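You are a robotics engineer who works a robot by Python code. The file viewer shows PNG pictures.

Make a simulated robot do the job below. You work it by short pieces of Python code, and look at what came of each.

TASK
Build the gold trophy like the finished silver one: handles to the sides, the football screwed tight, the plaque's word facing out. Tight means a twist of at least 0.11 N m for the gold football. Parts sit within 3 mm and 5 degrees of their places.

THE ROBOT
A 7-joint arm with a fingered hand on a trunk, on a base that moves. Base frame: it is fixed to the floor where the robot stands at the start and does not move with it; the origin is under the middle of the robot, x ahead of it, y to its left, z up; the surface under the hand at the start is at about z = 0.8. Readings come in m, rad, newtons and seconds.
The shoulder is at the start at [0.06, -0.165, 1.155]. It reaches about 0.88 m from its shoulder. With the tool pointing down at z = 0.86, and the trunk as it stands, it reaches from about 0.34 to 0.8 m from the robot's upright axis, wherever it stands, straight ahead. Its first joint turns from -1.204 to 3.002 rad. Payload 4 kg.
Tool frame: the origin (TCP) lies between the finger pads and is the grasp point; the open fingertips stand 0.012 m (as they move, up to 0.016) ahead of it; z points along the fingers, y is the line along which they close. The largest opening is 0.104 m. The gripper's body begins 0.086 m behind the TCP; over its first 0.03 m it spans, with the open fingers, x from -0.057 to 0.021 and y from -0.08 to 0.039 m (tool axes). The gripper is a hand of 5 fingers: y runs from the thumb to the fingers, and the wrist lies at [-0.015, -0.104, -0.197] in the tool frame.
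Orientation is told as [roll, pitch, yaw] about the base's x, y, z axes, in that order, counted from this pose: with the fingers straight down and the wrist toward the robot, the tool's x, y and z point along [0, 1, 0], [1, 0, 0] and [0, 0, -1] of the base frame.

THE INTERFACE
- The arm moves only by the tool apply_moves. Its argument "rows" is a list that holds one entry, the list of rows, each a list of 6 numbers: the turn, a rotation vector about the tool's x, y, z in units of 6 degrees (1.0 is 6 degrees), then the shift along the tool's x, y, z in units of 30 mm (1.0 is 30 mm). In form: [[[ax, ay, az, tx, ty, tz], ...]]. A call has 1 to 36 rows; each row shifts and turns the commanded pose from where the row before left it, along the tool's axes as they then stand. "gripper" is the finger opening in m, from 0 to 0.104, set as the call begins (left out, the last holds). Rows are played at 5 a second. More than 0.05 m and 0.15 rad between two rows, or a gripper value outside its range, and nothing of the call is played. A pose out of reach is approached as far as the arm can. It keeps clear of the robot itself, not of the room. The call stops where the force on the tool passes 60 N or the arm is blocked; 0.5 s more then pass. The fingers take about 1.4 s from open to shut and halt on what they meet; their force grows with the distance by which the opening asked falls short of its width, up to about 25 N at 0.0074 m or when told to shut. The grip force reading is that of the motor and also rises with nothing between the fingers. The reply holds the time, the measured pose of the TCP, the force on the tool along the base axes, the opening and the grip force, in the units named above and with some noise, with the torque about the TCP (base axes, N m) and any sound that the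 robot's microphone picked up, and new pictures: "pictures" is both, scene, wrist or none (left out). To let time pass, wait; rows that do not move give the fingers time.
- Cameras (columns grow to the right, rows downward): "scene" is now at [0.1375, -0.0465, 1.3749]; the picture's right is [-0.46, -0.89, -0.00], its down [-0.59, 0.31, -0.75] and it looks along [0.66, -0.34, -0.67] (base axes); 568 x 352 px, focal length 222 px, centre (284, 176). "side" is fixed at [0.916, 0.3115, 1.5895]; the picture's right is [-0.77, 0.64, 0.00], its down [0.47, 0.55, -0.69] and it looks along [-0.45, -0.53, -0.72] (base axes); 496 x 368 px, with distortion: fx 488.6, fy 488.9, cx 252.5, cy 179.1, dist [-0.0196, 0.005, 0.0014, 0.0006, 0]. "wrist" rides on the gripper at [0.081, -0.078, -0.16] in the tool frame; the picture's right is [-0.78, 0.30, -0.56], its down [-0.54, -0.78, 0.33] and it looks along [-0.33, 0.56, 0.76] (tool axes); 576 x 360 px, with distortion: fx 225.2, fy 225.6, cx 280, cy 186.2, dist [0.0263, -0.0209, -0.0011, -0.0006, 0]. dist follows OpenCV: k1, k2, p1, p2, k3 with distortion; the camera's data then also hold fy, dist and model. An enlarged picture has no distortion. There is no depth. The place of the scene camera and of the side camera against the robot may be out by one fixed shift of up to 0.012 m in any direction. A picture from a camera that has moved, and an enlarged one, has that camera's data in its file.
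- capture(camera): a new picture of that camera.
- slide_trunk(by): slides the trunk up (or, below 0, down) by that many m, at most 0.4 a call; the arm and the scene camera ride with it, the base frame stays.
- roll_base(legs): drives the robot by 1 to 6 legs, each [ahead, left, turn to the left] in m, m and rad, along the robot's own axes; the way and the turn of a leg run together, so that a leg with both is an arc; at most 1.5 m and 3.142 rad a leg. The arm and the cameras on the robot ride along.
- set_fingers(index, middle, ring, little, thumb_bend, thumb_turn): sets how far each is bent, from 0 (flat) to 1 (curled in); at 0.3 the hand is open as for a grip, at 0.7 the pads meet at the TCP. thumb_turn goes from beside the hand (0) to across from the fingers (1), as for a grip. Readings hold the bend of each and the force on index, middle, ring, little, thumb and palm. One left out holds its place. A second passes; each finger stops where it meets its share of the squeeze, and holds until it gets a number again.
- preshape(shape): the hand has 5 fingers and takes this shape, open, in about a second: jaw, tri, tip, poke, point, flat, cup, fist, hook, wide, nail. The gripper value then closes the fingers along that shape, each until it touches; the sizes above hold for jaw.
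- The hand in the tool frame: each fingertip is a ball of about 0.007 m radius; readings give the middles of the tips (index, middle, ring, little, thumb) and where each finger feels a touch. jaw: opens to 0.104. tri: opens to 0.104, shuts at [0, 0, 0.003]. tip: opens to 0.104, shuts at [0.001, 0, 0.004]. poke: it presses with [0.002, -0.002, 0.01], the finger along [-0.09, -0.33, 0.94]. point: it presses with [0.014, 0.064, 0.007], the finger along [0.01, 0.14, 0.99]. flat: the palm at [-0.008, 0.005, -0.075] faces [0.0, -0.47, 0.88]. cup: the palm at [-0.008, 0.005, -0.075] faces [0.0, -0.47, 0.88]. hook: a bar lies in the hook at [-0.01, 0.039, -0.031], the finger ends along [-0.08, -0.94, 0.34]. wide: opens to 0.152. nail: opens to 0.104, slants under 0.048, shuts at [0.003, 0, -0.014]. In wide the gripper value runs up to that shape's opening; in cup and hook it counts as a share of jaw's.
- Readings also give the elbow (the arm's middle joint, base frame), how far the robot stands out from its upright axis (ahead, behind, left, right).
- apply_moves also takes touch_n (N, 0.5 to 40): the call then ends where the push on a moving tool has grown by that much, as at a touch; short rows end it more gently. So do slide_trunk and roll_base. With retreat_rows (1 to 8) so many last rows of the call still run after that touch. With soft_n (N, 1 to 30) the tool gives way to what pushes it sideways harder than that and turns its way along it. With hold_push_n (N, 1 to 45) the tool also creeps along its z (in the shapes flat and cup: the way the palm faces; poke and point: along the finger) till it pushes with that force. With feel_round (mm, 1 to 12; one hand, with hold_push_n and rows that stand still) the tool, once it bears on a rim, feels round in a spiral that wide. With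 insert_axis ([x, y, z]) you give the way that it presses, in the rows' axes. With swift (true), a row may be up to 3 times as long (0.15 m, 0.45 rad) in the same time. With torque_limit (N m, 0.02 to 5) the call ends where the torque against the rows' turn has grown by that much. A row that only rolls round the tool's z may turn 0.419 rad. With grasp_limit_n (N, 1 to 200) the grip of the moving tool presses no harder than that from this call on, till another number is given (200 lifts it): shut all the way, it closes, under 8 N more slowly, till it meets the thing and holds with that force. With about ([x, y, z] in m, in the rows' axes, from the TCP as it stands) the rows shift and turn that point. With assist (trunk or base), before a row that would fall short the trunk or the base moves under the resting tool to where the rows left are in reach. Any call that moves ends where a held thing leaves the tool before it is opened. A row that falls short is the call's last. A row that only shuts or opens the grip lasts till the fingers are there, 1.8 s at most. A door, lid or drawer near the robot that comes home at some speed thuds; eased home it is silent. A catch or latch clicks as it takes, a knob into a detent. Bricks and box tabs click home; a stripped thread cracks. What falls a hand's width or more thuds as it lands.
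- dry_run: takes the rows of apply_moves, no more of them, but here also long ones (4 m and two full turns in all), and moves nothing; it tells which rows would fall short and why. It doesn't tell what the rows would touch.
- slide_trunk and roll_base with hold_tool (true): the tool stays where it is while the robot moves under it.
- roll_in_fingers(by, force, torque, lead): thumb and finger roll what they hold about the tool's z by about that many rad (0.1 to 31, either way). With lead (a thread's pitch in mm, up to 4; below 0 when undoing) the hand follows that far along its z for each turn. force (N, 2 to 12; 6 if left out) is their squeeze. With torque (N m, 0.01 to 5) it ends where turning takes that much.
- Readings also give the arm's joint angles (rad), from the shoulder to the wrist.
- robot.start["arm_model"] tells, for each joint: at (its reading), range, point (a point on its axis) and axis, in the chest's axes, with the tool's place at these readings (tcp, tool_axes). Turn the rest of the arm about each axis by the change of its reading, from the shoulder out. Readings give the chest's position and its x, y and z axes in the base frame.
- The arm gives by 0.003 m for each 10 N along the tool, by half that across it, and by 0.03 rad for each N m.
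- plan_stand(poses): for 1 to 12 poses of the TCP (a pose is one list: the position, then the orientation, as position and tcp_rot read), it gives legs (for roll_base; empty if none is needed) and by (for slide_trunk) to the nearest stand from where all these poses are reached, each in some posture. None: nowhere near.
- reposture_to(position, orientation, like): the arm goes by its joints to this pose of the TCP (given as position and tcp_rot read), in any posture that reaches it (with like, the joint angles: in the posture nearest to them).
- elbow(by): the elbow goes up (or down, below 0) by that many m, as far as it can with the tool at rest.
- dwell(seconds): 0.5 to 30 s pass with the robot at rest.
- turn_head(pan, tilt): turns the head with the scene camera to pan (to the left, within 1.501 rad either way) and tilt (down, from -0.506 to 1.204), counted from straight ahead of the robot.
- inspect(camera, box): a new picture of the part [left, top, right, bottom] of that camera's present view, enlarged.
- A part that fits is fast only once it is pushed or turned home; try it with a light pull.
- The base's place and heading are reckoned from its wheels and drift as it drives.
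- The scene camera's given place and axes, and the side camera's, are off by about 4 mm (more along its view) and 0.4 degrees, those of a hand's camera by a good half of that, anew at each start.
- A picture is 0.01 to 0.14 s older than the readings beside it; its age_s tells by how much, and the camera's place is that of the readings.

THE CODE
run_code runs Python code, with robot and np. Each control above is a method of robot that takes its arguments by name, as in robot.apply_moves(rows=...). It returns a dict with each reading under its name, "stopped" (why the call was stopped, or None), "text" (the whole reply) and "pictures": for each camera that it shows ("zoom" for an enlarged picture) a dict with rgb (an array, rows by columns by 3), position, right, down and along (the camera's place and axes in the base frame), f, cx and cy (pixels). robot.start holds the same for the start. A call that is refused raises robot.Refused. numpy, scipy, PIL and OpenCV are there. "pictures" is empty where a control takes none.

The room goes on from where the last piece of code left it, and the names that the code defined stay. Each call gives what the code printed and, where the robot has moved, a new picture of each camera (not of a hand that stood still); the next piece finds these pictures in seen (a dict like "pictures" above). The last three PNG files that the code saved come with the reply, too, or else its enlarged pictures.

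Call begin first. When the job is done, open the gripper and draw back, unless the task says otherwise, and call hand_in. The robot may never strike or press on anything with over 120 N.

Request:
begin()

```text
The code runs in /workdir/runs/start0.
clock: 0.0
position: [0.6194, -0.0873, 1.0693]
tcp_rot: [0.002, 0.002, 0.0]
wrist_force: [0.1, 0.6, 0.1]
wrist_torque: [-0.02, -0.04, -0.01]
opening: 0.1038
gripper_force: 0.1
shape: jaw
bend: [0.3, 0.3, 0.3, 0.3, 0.3, 0.97]
finger forces: [0.0, 0.0, 0.0, 0.0, 0.1, 0.1]
fingertips: [[0.0058, 0.0579, 0.0027], [-0.0107, 0.0588, 0.0041], [-0.0282, 0.0593, -0.0006], [-0.043, 0.0572, -0.0188], [0.0004, -0.0584, 0.0022]]
joint angles: [1.506, 0.616, -1.138, 1.681, -2.135, 1.604, -2.215]
elbow: [0.35, -0.3448, 1.1455]
trunk travel left (down, up): [-0.65, 0.26]
robot x, y, heading: [0.0029, -0.0022, -0.003]
stands out: [0.696, 0.24, 0.24, 0.427]
chest position: [0.0042, -0.0026, 1.1553]
chest axes: [[1.0, 0.0, -0.003], [0.0, 1.0, 0.0023], [0.003, -0.0023, 1.0]]
head pan, tilt: [-0.48, 0.724]
at 0 s; pictures: scene, wrist, side
```

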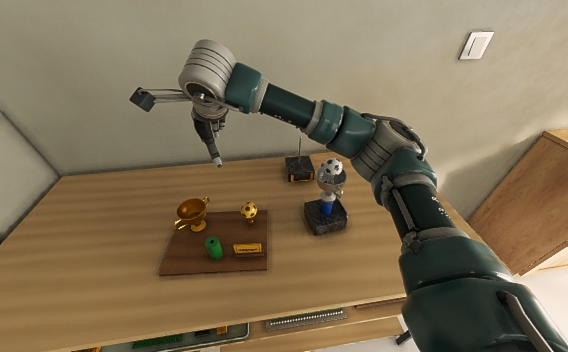

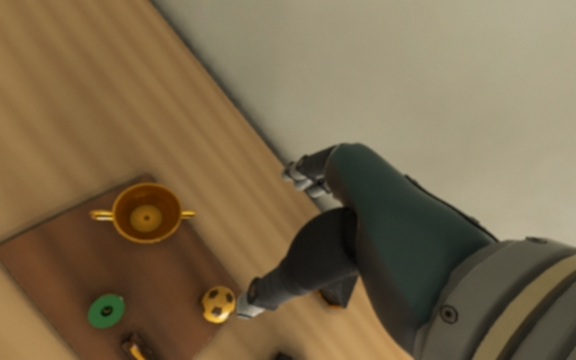

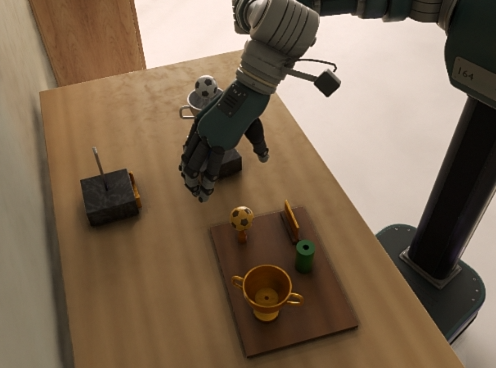

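```python
import numpy as np, json
from PIL import Image
print(robot.start.keys())
for k,v in robot.start.items():
    if k not in('pictures','text'): print(k, v)
def save(p,name):
    Image.fromarray(np.asarray(p['rgb']).astype(np.uint8)).save(name)
for k,p in robot.start['pictures'].items():
    print(k,{a:b for a,b in p.items() if a!='rgb'})
r=robot.inspect(camera='scene',box=[270,125,370,245]); save(r['pictures']['zoom'],'a.png'); print({a:b for a,b in r['pictures']['zoom'].items() if a!='rgb'}, r['pictures']['zoom']['rgb'].shape)
r=robot.inspect(camera='scene',box=[155,180,285,285]); save(r['pictures']['zoom'],'b.png')
r=robot.inspect(camera='side',box=[65,135,165,235]); save(r['pictures']['zoom'],'c.png')
```

```text
dict_keys(['stopped', 'text', 'clock', 'position', 'tcp_rot', 'wrist_force', 'wrist_torque', 'opening', 'gripper_force', 'shape', 'bend', 'finger forces', 'fingertips', 'joint angles', 'elbow', 'trunk travel left (down, up)', 'robot x, y, heading', 'stands out', 'chest position', 'chest axes', 'head pan, tilt', 'pictures', 'arm_model'])
stopped None
clock 0.0
position [0.6194, -0.0873, 1.0693]
tcp_rot [0.002, 0.002, 0.0]
wrist_force [0.1, 0.6, 0.1]
wrist_torque [-0.02, -0.04, -0.01]
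opening 0.1038
gripper_force 0.1
shape jaw
bend [0.3, 0.3, 0.3, 0.3, 0.3, 0.97]
finger forces [0.0, 0.0, 0.0, 0.0, 0.1, 0.1]
fingertips [[0.0058, 0.0579, 0.0027], [-0.0107, 0.0588, 0.0041], [-0.0282, 0.0593, -0.0006], [-0.043, 0.0572, -0.0188], [0.0004, -0.0584, 0.0022]]
joint angles [1.506, 0.616, -1.138, 1.681, -2.135, 1.604, -2.215]
elbow [0.35, -0.3448, 1.1455]
trunk travel left (down, up) [-0.65, 0.26]
robot x, y, heading [0.0029, -0.0022, -0.003]
stands out [0.696, 0.24, 0.24, 0.427]
chest position [0.0042, -0.0026, 1.1553]
chest axes [[1.0, 0.0, -0.003], [0.0, 1.0, 0.0023], [0.003, -0.0023, 1.0]]
head pan, tilt [-0.48, 0.724]
arm_model {'at': [1.50622, 0.61558, -1.13865, 1.68023, -2.13436, 1.60431, -2.2143], 'range': [[-1.15192, 2.96706], [-0.40143, 2.56563], [-2.56563, 2.56563], [0.03491, 2.51327], [-2.86234, 2.86234], [-2.00713, 2.00713], [-3.00197, 3.00197]], 'point': [[0.0565, -0.0924, 0.0003], [0.0565, -0.1624, 0.0005], [0.1396, -0.2213, -0.0045], [0.3445, -0.3439, -0.0085], [0.4087, -0.2717, 0.031], [0.5081, -0.0975, 0.1152], [0.5414, -0.0976, 0.0715]], 'axis': [[0.0, -1.0, 0.0023], [-0.0615, -0.0023, -0.9981], [0.8149, -0.5776, -0.0489], [-0.1855, -0.3398, 0.922], [0.4568, 0.8009, 0.3871], [-0.6364, 0.5983, -0.4869], [0.6059, -0.0028, -0.7955]], 'slides': [False, False, False, False, False, False, False], 'tcp': [0.6136, -0.0832, -0.0815], 'tool_axes': [[0.0, 1.0, -0.0035], [1.0, 0.0, 0.0052], [0.0052, -0.0035, -1.0]]}
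scene {'position': array([ 0.1375, -0.0465,  1.3749]), 'right': array([-4.615e-01, -8.872e-01, -6.000e-04]), 'down': array([-0.5905,  0.3077, -0.7461]), 'along': array([ 0.6621, -0.3439, -0.6658]), 'f': 222.4, 'cx': 284.0, 'cy': 176.0, 'age_s': 0.04}
wrist {'position': array([ 0.5425, -0.0068,  1.2286]), 'right': array([ 0.2971, -0.777 ,  0.5551]), 'down': array([-0.7776, -0.5342, -0.3316]), 'along': array([ 0.5541, -0.3332, -0.7629]), 'f': 225.2, 'cx': 280.0, 'cy': 186.2, 'fy': 225.6, 'dist': array([ 0.0263, -0.0209, -0.0011, -0.0006,  0.    ]), 'model': 'radial', 'age_s': 0.044}
side {'position': array([0.916 , 0.3115, 1.5895]), 'right': array([-0.765,  0.644,  0.   ]), 'down': array([ 0.4651,  0.5525, -0.6917]), 'along': array([-0.4454, -0.5291, -0.7222]), 'f': 488.6, 'cx': 252.5, 'cy': 179.1, 'fy': 488.9, 'dist': array([-0.0196,  0.005 ,  0.0014,  0.0006,  0.    ]), 'model': 'radial', 'age_s': 0.058}
{'position': array([ 0.1375, -0.0465,  1.3749]), 'right': array([-4.615e-01, -8.872e-01, -6.000e-04]), 'down': array([-0.5905,  0.3077, -0.7461]), 'along': array([ 0.6621, -0.3439, -0.6658]), 'f': 652.4, 'cx': 178.4, 'cy': 149.6, 'age_s': 0.04} (352, 568, 3)
at 0 s; pictures: a.png, b.png, c.png
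```

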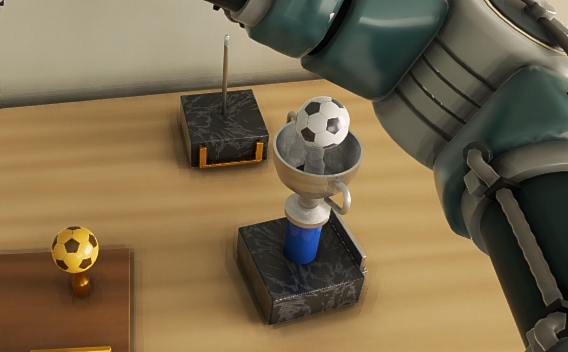

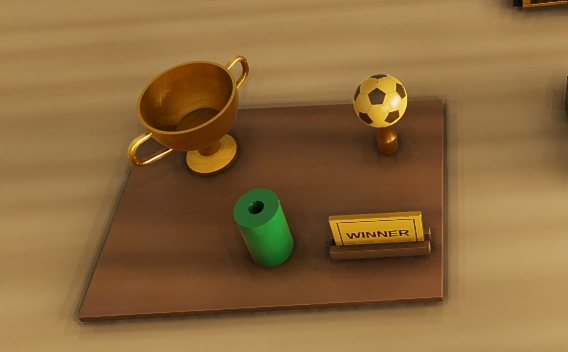

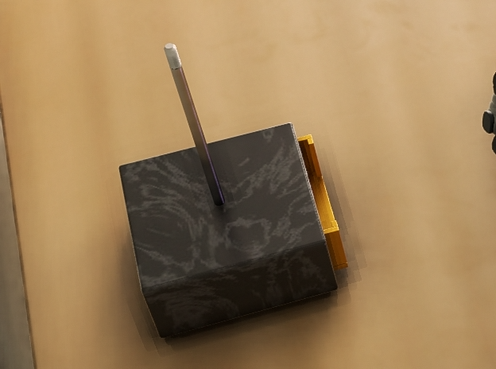

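```python
Z={}
def zoom(cam,box,name):
    r=robot.inspect(camera=cam,box=box); p=r['pictures']['zoom']; save(p,name+'.png'); Z[name]=p; return p
zoom('side',[215,190,330,275],'s1')
zoom('side',[215,250,320,330],'s2')
zoom('side',[160,65,260,185],'s3')
```

```text
at 0 s; pictures: s1.png, s2.png, s3.png
```

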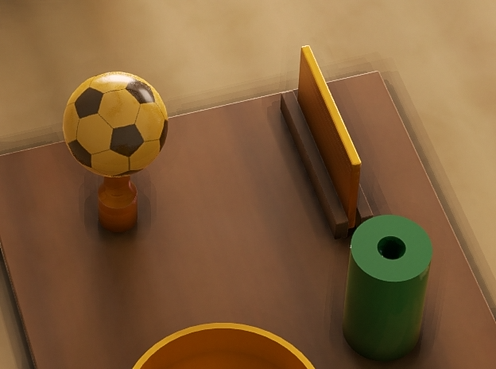

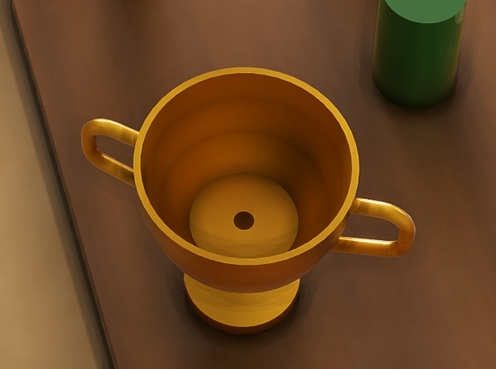

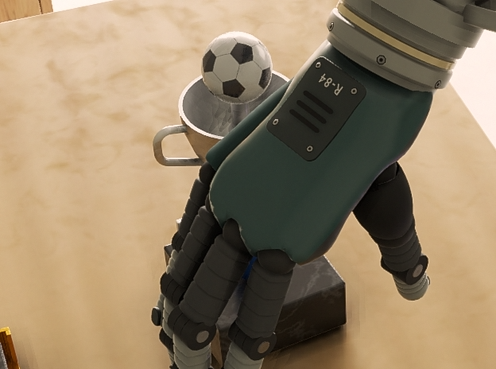

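```python
zoom('scene',[255,130,350,189],'h1')
zoom('scene',[270,152,400,240],'h2')
zoom('scene',[190,195,285,265],'h3')
```

```text
at 0 s; pictures: h1.png, h2.png, h3.png
```

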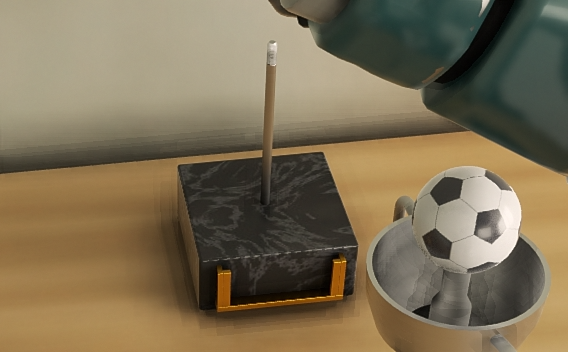

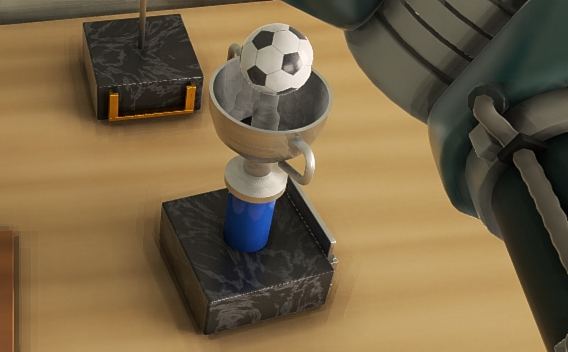

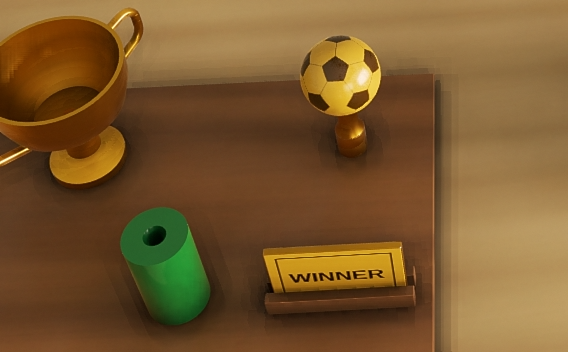

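```python
import cv2
from scipy.spatial.transform import Rotation as Rot
np.set_printoptions(precision=4,suppress=True,linewidth=150)
def ray(p,u,v):
    f=p['f']; fy=p.get('fy',f)
    if p.get('dist') is not None:
        K=np.array([[f,0,p['cx']],[0,fy,p['cy']],[0,0,1]])
        x,y=cv2.undistortPoints(np.array([[[u,v]]],float),K,np.array(p['dist'],float))[0,0]
    else: x,y=(u-p['cx'])/f,(v-p['cy'])/fy
    d=np.array(p['along'])+x*np.array(p['right'])+y*np.array(p['down'])
    return np.array(p['position'],float),d/np.linalg.norm(d)
def proj(p,X):
    X=np.atleast_2d(np.array(X,float))-p['position']
    c=np.stack([X@p['right'],X@p['down'],X@p['along']],1)
    f=p['f']; fy=p.get('fy',f)
    K=np.array([[f,0,p['cx']],[0,fy,p['cy']],[0,0,1]])
    d=np.array(p['dist'],float) if p.get('dist') is not None else np.zeros(5)
    return cv2.projectPoints(c,np.zeros(3),np.zeros(3),K,d)[0][:,0,:].squeeze()
def onz(p,u,v,z):
    o,d=ray(p,u,v); return o+d*(z-o[2])/d[2]
def tri(*obs):
    A=np.zeros((3,3));b=np.zeros(3);R=[ray(*o) for o in obs]
    for o,d in R:
        M=np.eye(3)-np.outer(d,d);A+=M;b+=M@o
    X=np.linalg.solve(A,b)
    return X,[round(float(np.linalg.norm(np.cross(X-o,d))),4) for o,d in R]
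zoom('side',[65,135,165,235],'s4')
print('rod tip',tri((Z['h1'],273,42),(Z['s4'],170,46)))
print('rod foot',tri((Z['h1'],265.5,204),(Z['s4'],220,204)))
print('base FL top',tri((Z['h1'],199,262),(Z['s4'],325,239)))
print('base FR top',tri((Z['h1'],357,247),(Z['s4'],291,123)))
print('base BR top',tri((Z['h1'],323,152),(Z['s4'],120,166)))
print('base BL top',tri((Z['h1'],178,165),(Z['s4'],142,290)))
print('base FL bot',tri((Z['h1'],200,311),(Z['s4'],337,290)))
print('spacer top',tri((Z['h3'],154,236),(Z['s1'],391,247)))
print('ball',tri((Z['h3'],341,76),(Z['s1'],116,124)))
print('plaque TL',tri((Z['h3'],263,250),(Z['s1'],357,163)))
print('plaque TR',tri((Z['h3'],402,243),(Z['s1'],305,46)))
print('tray corner',tri((Z['h3'],434,74),(Z['s1'],-3,155)))
print('silver ball',tri((Z['h2'],276,60),(Z['s3'],236,67)))
```

```text
rod tip (array([ 0.7054, -0.4077,  0.9598]), [0.0009, 0.0009])
rod foot (array([ 0.7052, -0.4089,  0.838 ]), [0.0007, 0.0007])
base FL top (array([ 0.674 , -0.3441,  0.84  ]), [0.002, 0.002])
base FR top (array([ 0.6419, -0.4381,  0.8388]), [0.0015, 0.0015])
base BR top (array([ 0.7352, -0.4717,  0.8387]), [0.0009, 0.0009])
base BL top (array([ 0.7684, -0.3784,  0.8384]), [0.0012, 0.0012])
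base FL bot (array([ 0.6748, -0.3452,  0.7965]), [0.0011, 0.0011])
spacer top (array([ 0.5047, -0.0265,  0.8644]), [0.0007, 0.0007])
ball (array([ 0.5545, -0.1483,  0.8708]), [0.0007, 0.0007])
plaque TL (array([ 0.4781, -0.0741,  0.8532]), [0.0004, 0.0004])
plaque TR (array([ 0.4487, -0.1398,  0.8528]), [0.0003, 0.0003])
tray corner (array([ 0.578 , -0.2126,  0.8085]), [0.0018, 0.0018])
silver ball (array([ 0.4694, -0.3609,  1.0153]), [0.0017, 0.0017])
at 0 s; pictures: s4.png
```

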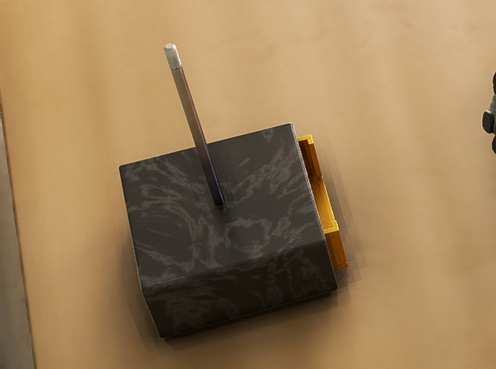

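```python
R0=np.array([[0,1,0],[1,0,0],[0,0,-1]],float).T
def RofRPY(rpy): return Rot.from_euler('xyz',rpy).as_matrix()@R0
def RPYofR(R): return Rot.from_matrix(R@R0.T).as_euler('xyz')
S={'r':robot.start}
def upd(r):
    if 'position' in r: S['r']=r
    return r
def pose(r=None):
    r=r or S['r']; return np.array(r['position'],float),RofRPY(r['tcp_rot'])
def brief(r=None,keys=('clock','position','tcp_rot','wrist_force','wrist_torque','opening','gripper_force','finger forces','elbow','joint angles')):
    r=r or S['r']; print('stopped:',r['stopped'],'|',' '.join(f"{k}={r.get(k)}" for k in keys))
def mkrows(p0,Ra,p1,Rb,step=0.03,rstep=0.12,n=None):
    rv=Rot.from_matrix(Ra.T@Rb).as_rotvec()
    if n is None: n=max(1,int(np.ceil(max(np.linalg.norm(p1-p0)/step,np.linalg.norm(rv)/rstep))))
    rows=[];R=Ra.copy()
    for i in range(n):
        t=R.T@((p1-p0)/n)
        rows.append(list(rv/n/np.radians(6))+list(t/0.03))
        R=R@Rot.from_rotvec(rv/n).as_matrix()
    return [[float(x) for x in r] for r in rows]
def dry(p1,R1):
    p0,Ra=pose(); r=robot.dry_run(rows=[mkrows(p0,Ra,np.array(p1,float),R1,step=0.045,rstep=0.14)]); return r
r=upd(robot.slide_trunk(by=0.12)); print(r['text'])
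r=dry([0.705,-0.408,1.1],RofRPY([0,0,-0.33])); print(r)
```

```text
clock: 2.0
position: [0.6192, -0.0872, 1.1884]
tcp_rot: [0.002, 0.002, 0.0]
wrist_force: [-0.3, 0.1, -0.6]
wrist_torque: [0.0, 0.0, 0.02]
opening: 0.1038
gripper_force: 0.0
shape: jaw
bend: [0.3, 0.3, 0.3, 0.3, 0.3, 0.97]
finger forces: [0.0, 0.0, 0.1, 0.1, 0.0, 0.0]
fingertips: [[0.0058, 0.0579, 0.0027], [-0.0107, 0.0588, 0.0041], [-0.0282, 0.0593, -0.0006], [-0.043, 0.0572, -0.0188], [0.0004, -0.0584, 0.0022]]
joint angles: [1.513, 0.616, -1.143, 1.679, -2.128, 1.604, -2.213]
elbow: [0.3485, -0.3435, 1.2637]
trunk travel left (down, up): [-0.77, 0.14]
robot x, y, heading: [0.0029, -0.0022, -0.003]
stands out: [0.696, 0.24, 0.24, 0.427]
chest position: [0.0048, -0.003, 1.2725]
chest axes: [[1.0, 0.0, -0.0031], [0.0, 1.0, 0.0023], [0.0031, -0.0023, 1.0]]
head pan, tilt: [-0.48, 0.724]
{'stopped': None, 'text': 'every row is in reach\nfingertips at the last pose, as now bent (base frame): [[0.762, -0.421, 1.1], [0.757, -0.437, 1.099], [0.752, -0.454, 1.103], [0.745, -0.467, 1.122], [0.649, -0.389, 1.1]]', 'every row is in reach': '', 'fingertips at the last pose, as now bent (base frame)': [[0.762, -0.421, 1.1], [0.757, -0.437, 1.099], [0.752, -0.454, 1.103], [0.745, -0.467, 1.122], [0.649, -0.389, 1.1]], 'pictures': {}}
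at 2 s; pictures: scene, wrist, side
```

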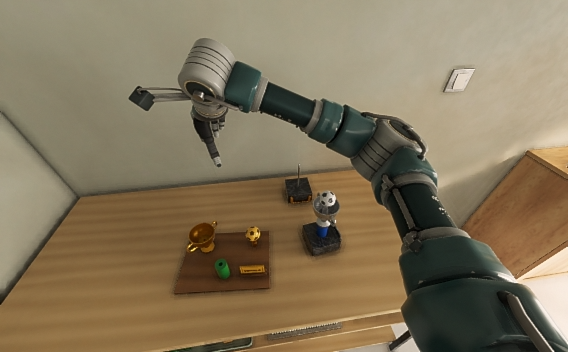

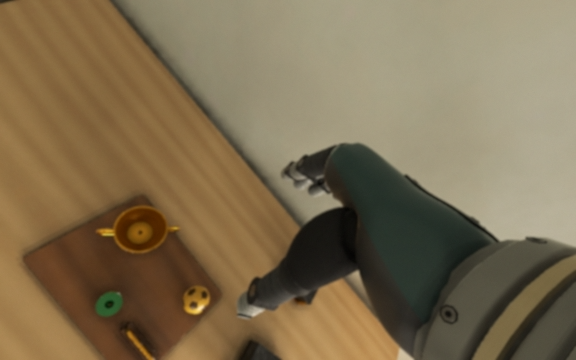

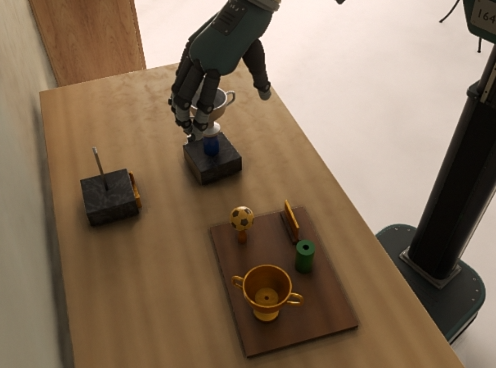

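```python
sd=seen['side']; sc=seen['scene']
for uv in [(40,92),(74,368),(375,235),(460,368),(243,51)]: print(uv,onz(sd,*uv,0.797))
for uv in [(78,197),(250,181),(0,305),(200,338),(400,300)]: print(uv,onz(sc,*uv,0.797))
AM=robot.start['arm_model']
def fk(q,r=None):
    r=r or S['r']
    Rc=np.array(r['chest axes']).T; pc=np.array(r['chest position'])
    R=np.eye(3);t=np.zeros(3);pts=[]
    for i in range(7):
        p=np.array(AM['point'][i]);a=np.array(AM['axis'][i]);a=a/np.linalg.norm(a)
        pts.append(R@p+t)
        Ri=Rot.from_rotvec(a*(q[i]-AM['at'][i])).as_matrix()
        t=t+R@(p-Ri@p); R=R@Ri
    tcp=R@np.array(AM['tcp'])+t; Rt=R@np.array(AM['tool_axes']).T
    return np.array([Rc@x+pc for x in pts]),Rc@tcp+pc,Rc@Rt
print(fk(S['r']['joint angles']))
def go(p1,R1=None,step=0.03,rstep=0.12,n=None,hold=0,**kw):
    p0,Ra=pose(); 
    if R1 is None: R1=Ra
    rows=mkrows(p0,Ra,np.array(p1,float),R1,step,rstep,n)+[[0.]*6]*hold
    while rows:
        r=upd(robot.apply_moves(rows=[rows[:36]],**kw)); rows=rows[36:]
        if r['stopped']: break
    return r
r=go([0.55,0.05,1.15],RofRPY([0,0,0])); brief()
```

```text
(40, 92) [ 0.6586 -0.894   0.797 ]
(74, 368) [ 0.9287 -0.1297  0.797 ]
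(375, 235) [0.3383 0.0105 0.797 ]
(460, 368) [0.4428 0.2792 0.797 ]
(243, 51) [ 0.1057 -0.6955  0.797 ]
(78, 197) [1.1152 0.4324 0.797 ]
(250, 181) [ 0.871 -0.252  0.797]
(0, 305) [0.7137 0.5662 0.797 ]
(200, 338) [0.3716 0.0771 0.797 ]
(400, 300) [ 0.1971 -0.455   0.797 ]
(array([[ 0.0613, -0.0954,  1.2724],
       [ 0.0613, -0.1654,  1.2725],
       [ 0.1444, -0.2243,  1.2676],
       [ 0.3493, -0.347 ,  1.264 ],
       [ 0.4135, -0.2748,  1.3035],
       [ 0.5131, -0.1007,  1.3876],
       [ 0.5462, -0.1006,  1.3437]]), array([ 0.6178, -0.0858,  1.1905]), array([[-0.0003,  1.    ,  0.001 ],
       [ 1.    ,  0.0002, -0.0006],
       [-0.0006,  0.001 , -1.    ]]))
stopped: None | clock=4.3 position=[0.5499, 0.0486, 1.1509] tcp_rot=[0.002, 0.002, 0.0] wrist_force=[0.7, 0.5, 0.1] wrist_torque=[-0.01, -0.03, -0.03] opening=0.1038 gripper_force=0.1 finger forces=[0.0, 0.0, 0.0, 0.0, 0.0, 0.0] elbow=[0.3868, -0.2626, 1.2503] joint angles=[1.463, 0.347, -1.232, 1.817, -2.251, 1.749, -1.861]
at 4 s; pictures: scene, wrist, side
```

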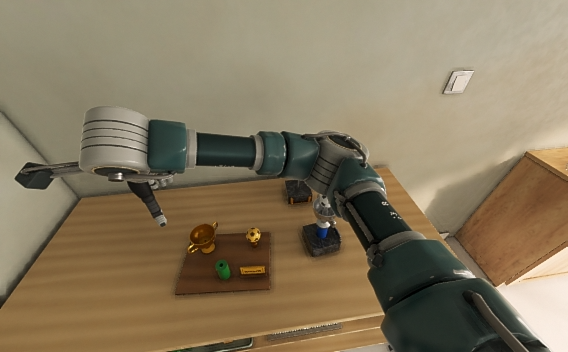

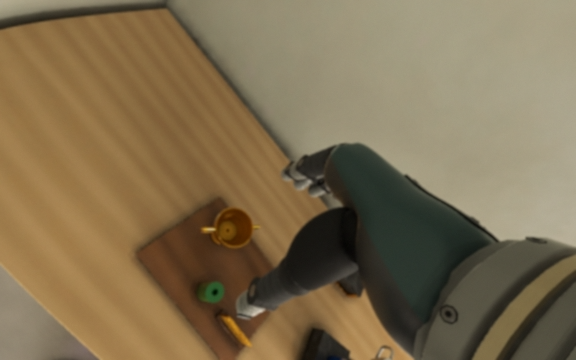

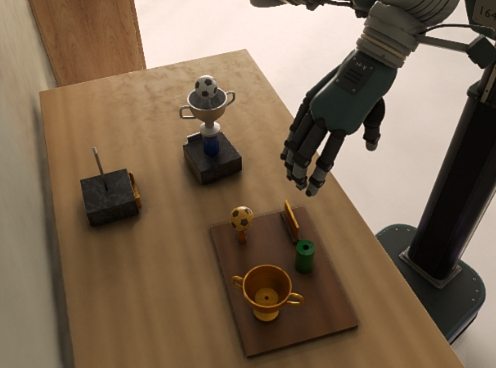

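```python
zoom('side',[150,68,270,188],'s5')
zoom('side',[165,70,247,131],'s6')
zoom('side',[170,120,252,185],'s7')
```

```text
at 4 s; pictures: s5.png, s6.png, s7.png
```

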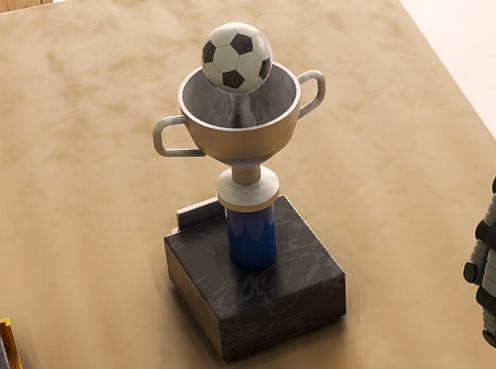

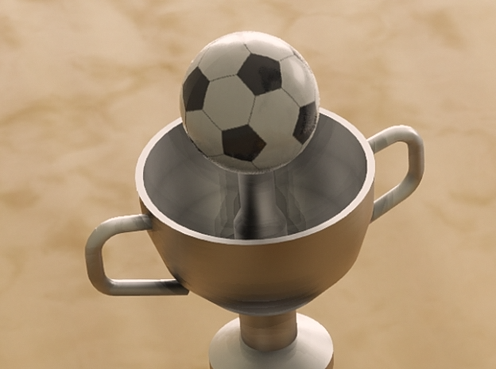

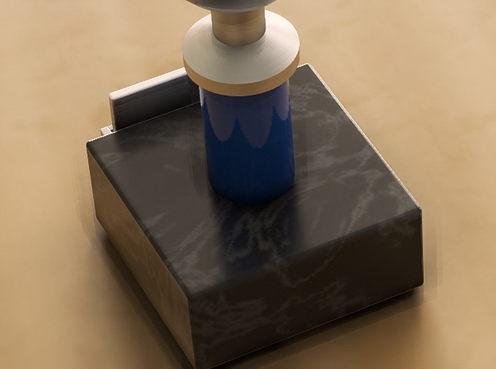

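```python
r=go([0.53,-0.09,1.0],RofRPY([0,0,0]),hold=2); brief()
w=robot.capture(camera='wrist')['pictures']['wrist']
for n,X in dict(sp=[0.5047,-0.0265,0.8644],ball=[0.5545,-0.1483,0.8708],pl=[0.463,-0.107,0.85],cup=[0.6,0,0.88]).items(): print(n,proj(w,X))
```

```text
stopped: None | clock=6.9 position=[0.5314, -0.0877, 0.9999] tcp_rot=[0.0, -0.004, 0.0] wrist_force=[-0.1, -0.6, -0.3] wrist_torque=[-0.03, 0.02, 0.02] opening=0.1038 gripper_force=0.0 finger forces=[0.1, 0.0, 0.1, 0.1, 0.0, 0.1] elbow=[0.2948, -0.3962, 1.1845] joint angles=[1.175, 0.796, -1.36, 2.049, -2.466, 1.407, -1.892]
sp [162.1571 246.574 ]
ball [264.7154 251.5889]
pl [203.3629 310.0033]
cup [188.0823 167.2824]
at 7 s; pictures: scene, wrist, side
```

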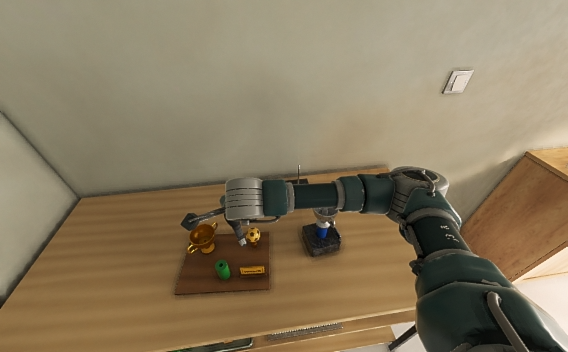

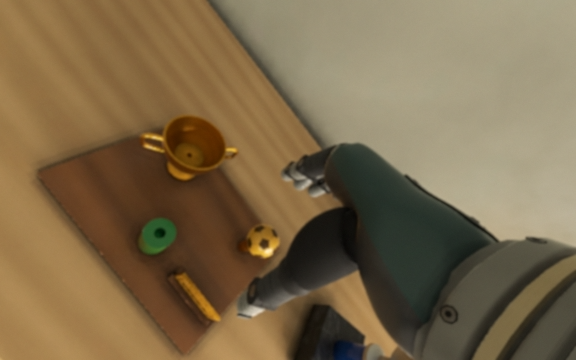

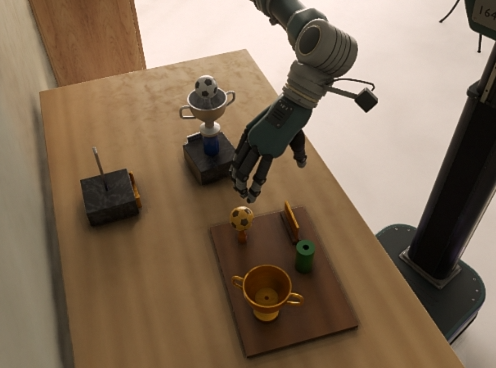

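```python
r=upd(robot.elbow(by=0.08)); brief()
def zoomat(cam,X,name,mag=6,p=None,uv=None):
    if uv is None:
        p=p or robot.capture(camera=cam)['pictures'][cam]
        uv=proj(p,X)
    W,H={'wrist':(576,360),'scene':(568,352),'side':(496,368)}[cam]
    w,h=W/mag,H/mag
    l=float(np.clip(uv[0]-w/2,0,W-w)); t=float(np.clip(uv[1]-h/2,0,H-h))
    return zoom(cam,[int(round(l)),int(round(t)),int(round(l+w)),int(round(t+h))],name)
zoomat('wrist',None,'w1',uv=(158,237))
zoomat('wrist',None,'w2',uv=(190,147),mag=4.5)
zoomat('wrist',None,'w3',uv=(195,296),mag=5)
print({k:v for k,v in Z['w1'].items() if k!='rgb'})
```

```text
stopped: None | clock=8.2 position=[0.5312, -0.0878, 0.9997] tcp_rot=[0.0, -0.004, 0.0] wrist_force=[-0.5, 0.2, 0.1] wrist_torque=[0.02, -0.01, -0.03] opening=0.1038 gripper_force=0.0 finger forces=[0.0, 0.0, 0.0, 0.0, 0.0, 0.0] elbow=[0.3125, -0.3943, 1.261] joint angles=[1.564, 0.798, -1.785, 2.058, -2.342, 1.239, -1.695]
{'position': array([ 0.4525, -0.008 ,  1.159 ]), 'right': array([ 0.2936, -0.7767,  0.5572]), 'down': array([-0.7751, -0.5346, -0.3368]), 'along': array([ 0.5595, -0.333 , -0.7591]), 'f': 1353.8, 'cx': 1015.7, 'cy': -124.4, 'age_s': 0.043}
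at 8 s; pictures: scene, wrist, side, w1.png, w2.png, w3.png
```

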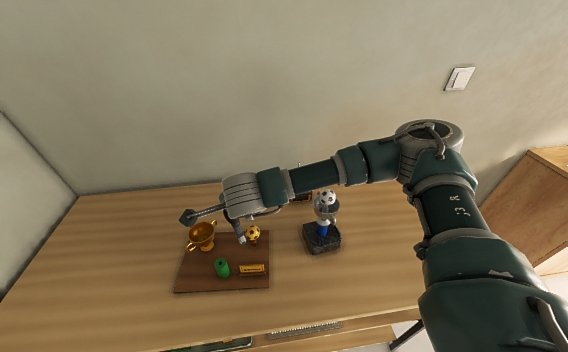

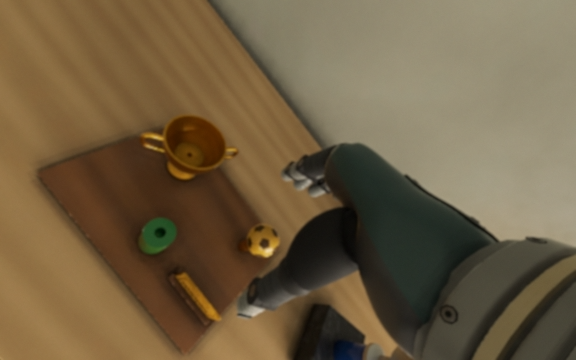

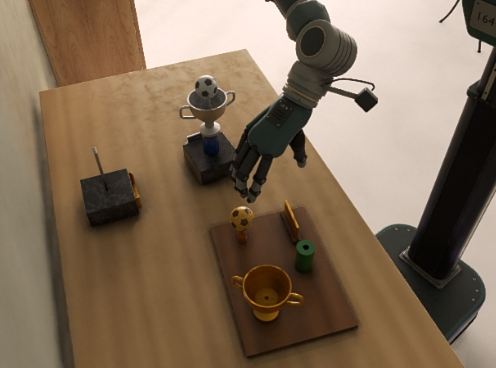

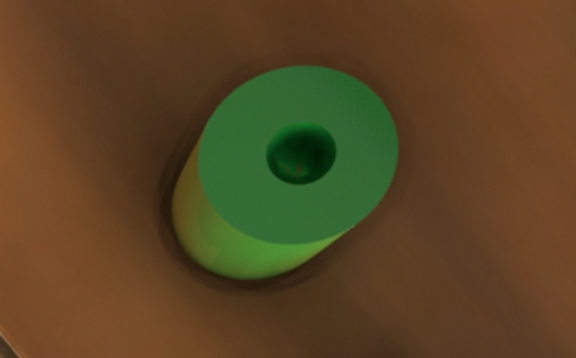

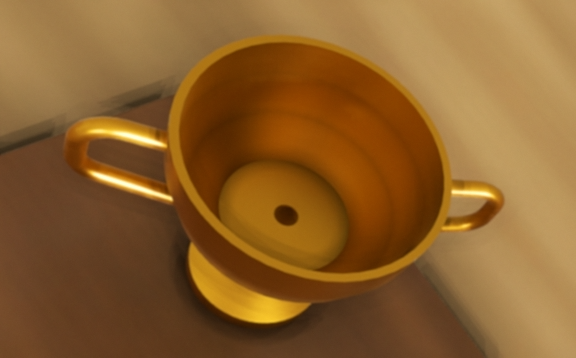

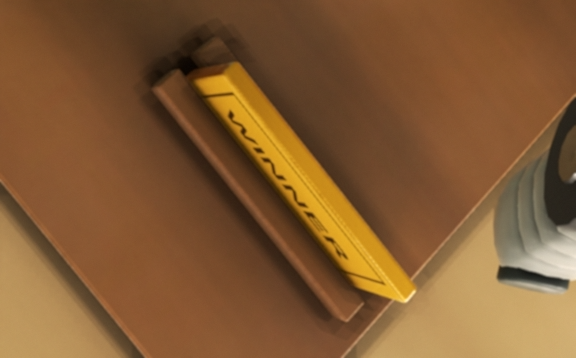

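```python
PTS=dict(sp=np.array([0.5047,-0.0265,0.8644]),ball=np.array([0.5545,-0.1483,0.8708]))
print(tri((Z['w2'],286,215),(Z['s2'],243,220)))
print(tri((Z['w1'],301,154),(Z['s1'],391,247)))
PTS['sp']=np.array([0.513,-0.023,0.866]); PTS['ball']=PTS['ball']+[0.008,0.003,0.002]; PTS['cup']=tri((Z['w2'],286,215),(Z['s2'],243,220))[0]
VIEWS=[]
def collect(tag,names=('sp','ball','cup')):
    r=upd(robot.dwell(seconds=0.5))
    w=robot.capture(camera='wrist')['pictures']['wrist']
    for n in names:
        uv=proj(w,PTS[n])
        if 10<uv[0]<566 and 10<uv[1]<350:
            p=zoomat('wrist',None,f'{tag}_{n}',uv=uv,mag=5); VIEWS.append((tag,n,'wrist',p,dict(position=r['position'],tcp_rot=r['tcp_rot'])))
def montage(ps,name,cols=3,scale=1.0,labels=None):
    ims=[np.asarray(p['rgb'] if isinstance(p,dict) else p).astype(np.uint8) for p in ps]
    H=max(i.shape[0] for i in ims);W=max(i.shape[1] for i in ims)
    rows=(len(ims)+cols-1)//cols
    M=np.zeros((rows*H,cols*W,3),np.uint8)
    for k,i in enumerate(ims):
        i=i.copy()
        if labels: cv2.putText(i,str(labels[k]),(5,22),0,0.7,(255,255,255),2)
        M[k//cols*H:k//cols*H+i.shape[0],k%cols*W:k%cols*W+i.shape[1]]=i
    if scale!=1: M=cv2.resize(M,None,fx=scale,fy=scale,interpolation=cv2.INTER_AREA if scale<1 else cv2.INTER_CUBIC)
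    Image.fromarray(M).save(name+'.png')
collect('p0')
for i,(P,rpy) in enumerate([([0.62,-0.14,1.0],[0,0,0]),([0.58,-0.15,1.02],[0,0,-0.6]),([0.60,-0.06,1.02],[0,0,0.5]),([0.58,-0.10,1.08],[0.25,0.25,0])]):
    r=go(P,RofRPY(rpy),hold=2); brief(keys=('position','tcp_rot','elbow','joint angles'))
    if r['stopped']: break
    collect(f'p{i+1}')
montage([v[3] for v in VIEWS],'m',cols=3,scale=0.6,labels=[v[0]+v[1] for v in VIEWS])
```

```text
(array([0.6267, 0.0063, 0.8641]), [0.0017, 0.0017])
(array([ 0.5139, -0.0176,  0.8816]), [0.0017, 0.0017])
stopped: None | position=[0.6198, -0.1412, 0.9988] tcp_rot=[-0.004, 0.003, 0.003] elbow=[0.3117, -0.3935, 1.2657] joint angles=[1.588, 0.794, -1.796, 1.737, -2.203, 1.038, -1.972]
stopped: None | position=[0.5813, -0.1507, 1.0207] tcp_rot=[-0.001, 0.001, -0.605] elbow=[0.3279, -0.3748, 1.2769] joint angles=[1.609, 0.724, -1.768, 1.847, -2.231, 1.525, -1.344]
stopped: None | position=[0.5992, -0.0608, 1.0214] tcp_rot=[0.002, -0.004, 0.501] elbow=[0.3285, -0.3775, 1.2838] joint angles=[1.616, 0.724, -1.796, 1.735, -1.981, 0.829, -2.442]
stopped: None | position=[0.5801, -0.0991, 1.0808] tcp_rot=[0.251, 0.254, 0.007] elbow=[0.3041, -0.3955, 1.306] joint angles=[1.702, 0.808, -1.705, 1.716, -1.691, 1.11, -2.087]
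at 18 s; pictures: scene, wrist, side, p4_ball.png, p4_cup.png, m.png
```

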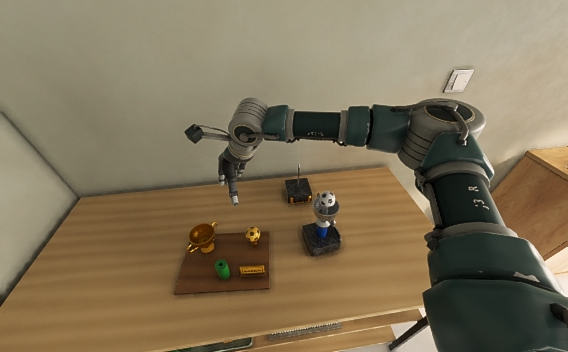

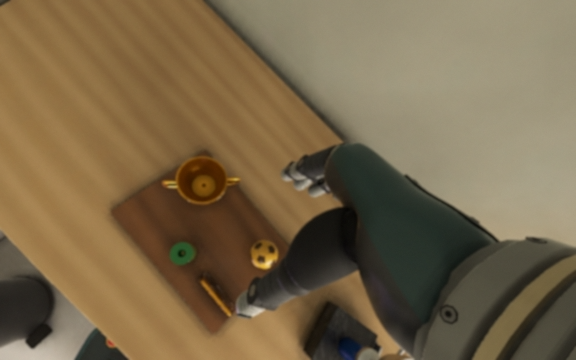

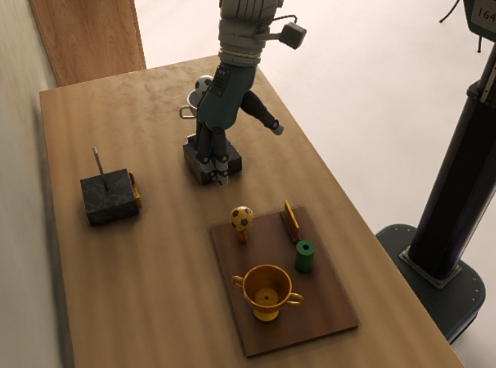

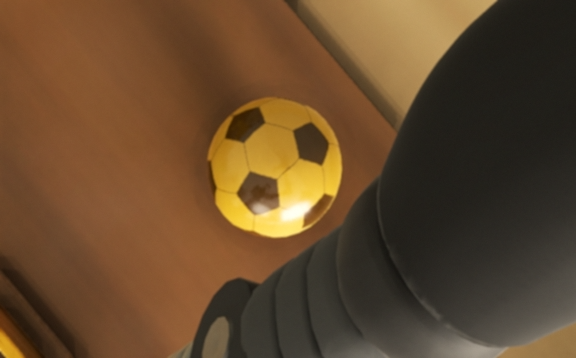

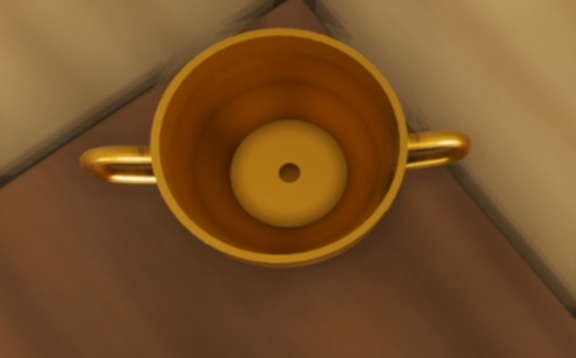

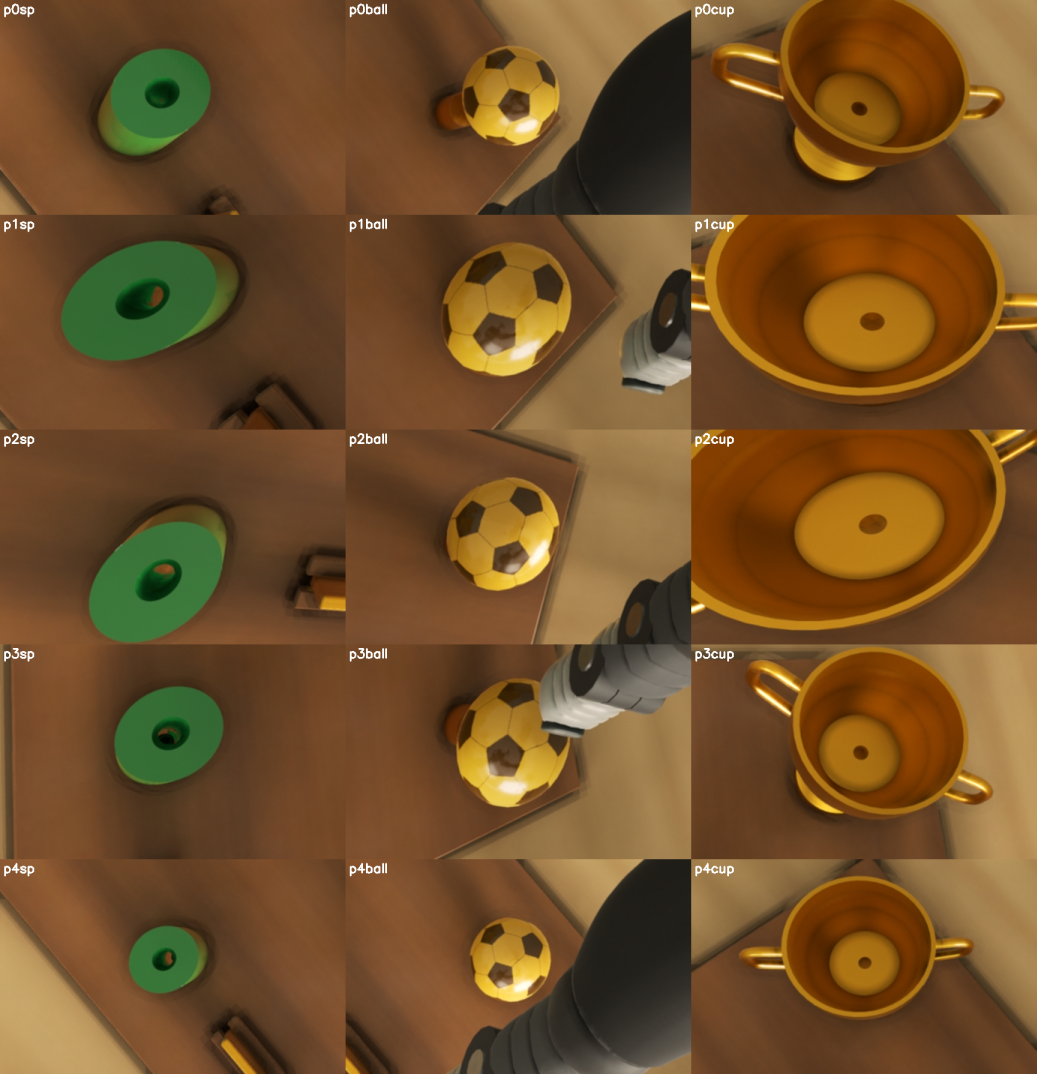

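```python
H=-0.34; nrm=np.array([np.cos(H),np.sin(H),0]); lft=np.array([-np.sin(H),np.cos(H),0]); up=np.array([0,0,1.])
PTS['rod']=np.array([0.7054,-0.4077,0.9598])+[0.008,0.004,0.004]
PTS['base']=np.array([0.7054,-0.4077,0.838])+[0.008,0.004,0.004]
PTS['hold']=PTS['base']-0.055*nrm-0.015*up
def seg_d(a,b,c):
    t=np.clip((c-a)@(b-a)/((b-a)@(b-a)),0,1); return np.linalg.norm(a+t*(b-a)-c)
SILV=np.array([0.475,-0.357,1.02])
def clear():
    pts,tcp,Rt=fk(S['r']['joint angles']); ch=list(pts[1:])+[tcp]
    return [round(seg_d(ch[i],ch[i+1],SILV),3) for i in range(len(ch)-1)]
r=go([0.60,-0.2,1.14],RofRPY([0,0,H]),hold=0)
for i,(P,rpy) in enumerate([(PTS['rod']-0.03*nrm-0.03*lft+0.13*up,[0,0,H]),(PTS['rod']-0.0*nrm-0.07*lft+0.07*up,[0,0,H])]):
    r=go(P,RofRPY(rpy),hold=2); brief(keys=('position','tcp_rot','elbow','joint angles')); print(clear())
    if r['stopped']: break
    collect(f'q{i}',('rod','base','hold'))
montage([v[3] for v in VIEWS[15:]],'m',cols=3,scale=0.7,labels=[v[0]+v[1] for v in VIEWS[15:]])
```

```text
stopped: None | position=[0.6738, -0.4216, 1.098] tcp_rot=[-0.002, 0.0, -0.334] elbow=[0.248, -0.444, 1.3075] joint angles=[1.765, 1.025, -1.805, 1.253, -1.841, 1.004, -2.473]
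[np.float64(0.46), np.float64(0.375), np.float64(0.321), np.float64(0.287), np.float64(0.27), np.float64(0.22)]
stopped: None | position=[0.6874, -0.4696, 1.0299] tcp_rot=[-0.002, 0.005, -0.341] elbow=[0.2647, -0.4358, 1.2748] joint angles=[1.613, 0.984, -1.792, 1.035, -1.766, 0.836, -2.621]
[np.float64(0.452), np.float64(0.342), np.float64(0.285), np.float64(0.244), np.float64(0.24), np.float64(0.224)]
at 24 s; pictures: scene, wrist, side, q1_base.png, q1_hold.png, m.png
```

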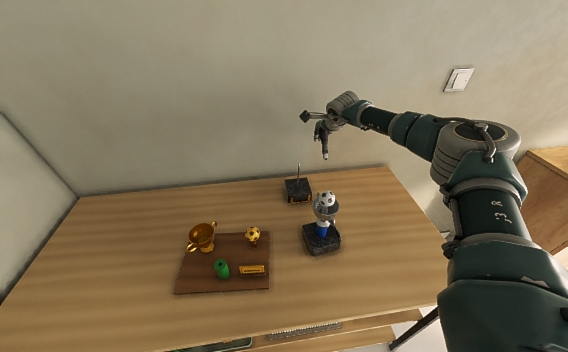

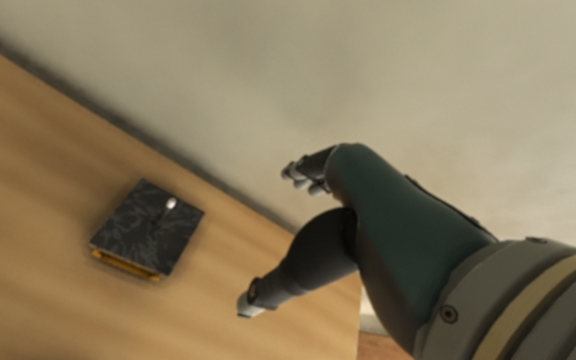

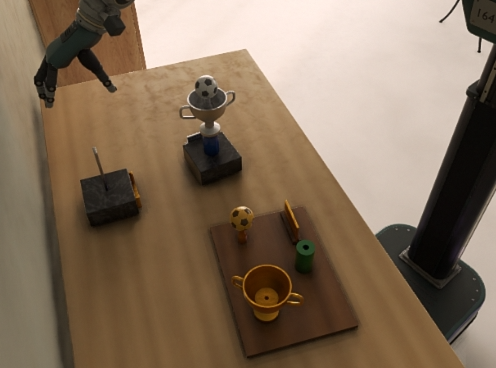

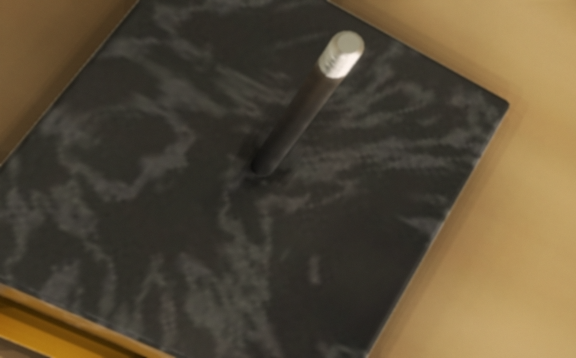

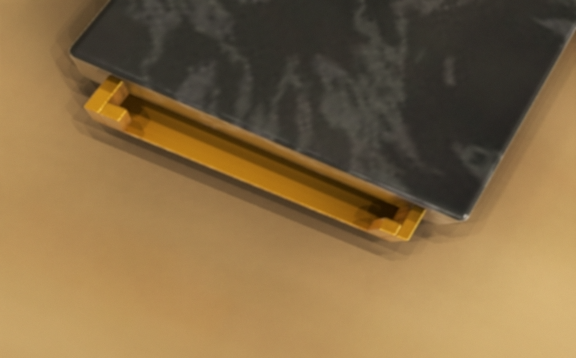

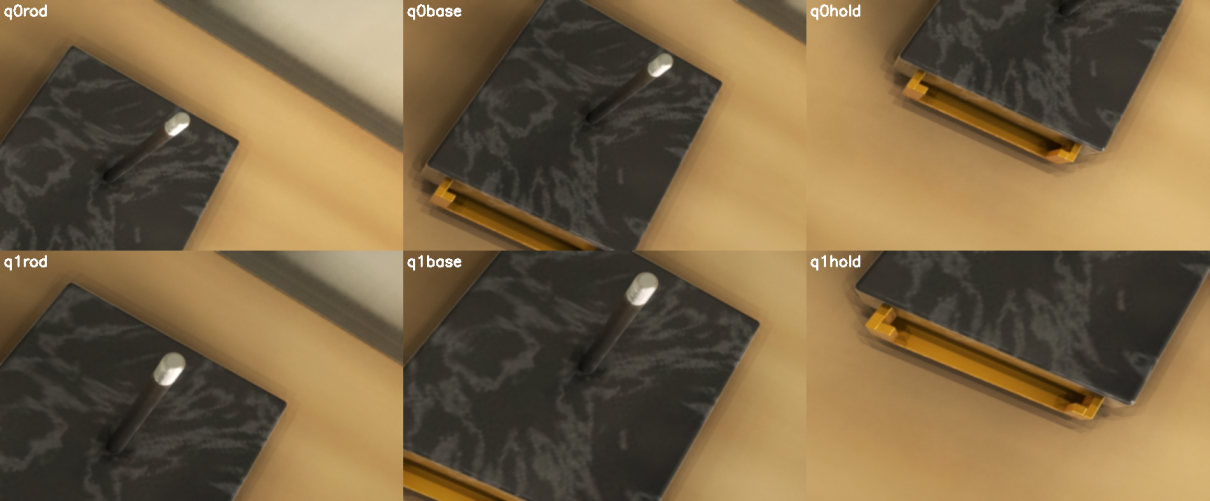

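```python
def clear():
    pts,tcp,Rt=fk(S['r']['joint angles']); ch=list(pts[1:])+[tcp]
    return [float(round(seg_d(ch[i],ch[i+1],SILV),3)) for i in range(len(ch)-1)]
for i,(P,rpy) in enumerate([(PTS['rod']-0.0*nrm-0.14*lft+0.06*up,[0,0,H]),(PTS['rod']-0.07*nrm+0.02*lft+0.075*up,[0,0,H-0.5])]):
    r=go(P,RofRPY(rpy),hold=2); brief(keys=('position','tcp_rot','elbow','joint angles')); print(clear())
    if r['stopped']: break
    collect(f'q{i+2}',('rod','base','hold'))
montage([v[3] for v in VIEWS[21:]],'m',cols=3,scale=0.7,labels=[v[0]+v[1] for v in VIEWS[21:]])
```

```text
stopped: None | position=[0.6708, -0.5344, 1.0238] tcp_rot=[-0.002, 0.002, -0.343] elbow=[0.2481, -0.4436, 1.2695] joint angles=[1.564, 1.03, -1.756, 0.902, -1.634, 0.791, -2.852]
[0.454, 0.347, 0.295, 0.259, 0.259, 0.245]
stopped: None | position=[0.6494, -0.3637, 1.0414] tcp_rot=[0.001, 0.0, -0.839] elbow=[0.2774, -0.4225, 1.2992] joint angles=[1.737, 0.923, -1.908, 1.449, -2.107, 1.279, -1.644]
[0.452, 0.349, 0.283, 0.238, 0.213, 0.168]
at 29 s; pictures: scene, wrist, side, q3_base.png, q3_hold.png, m.png
```

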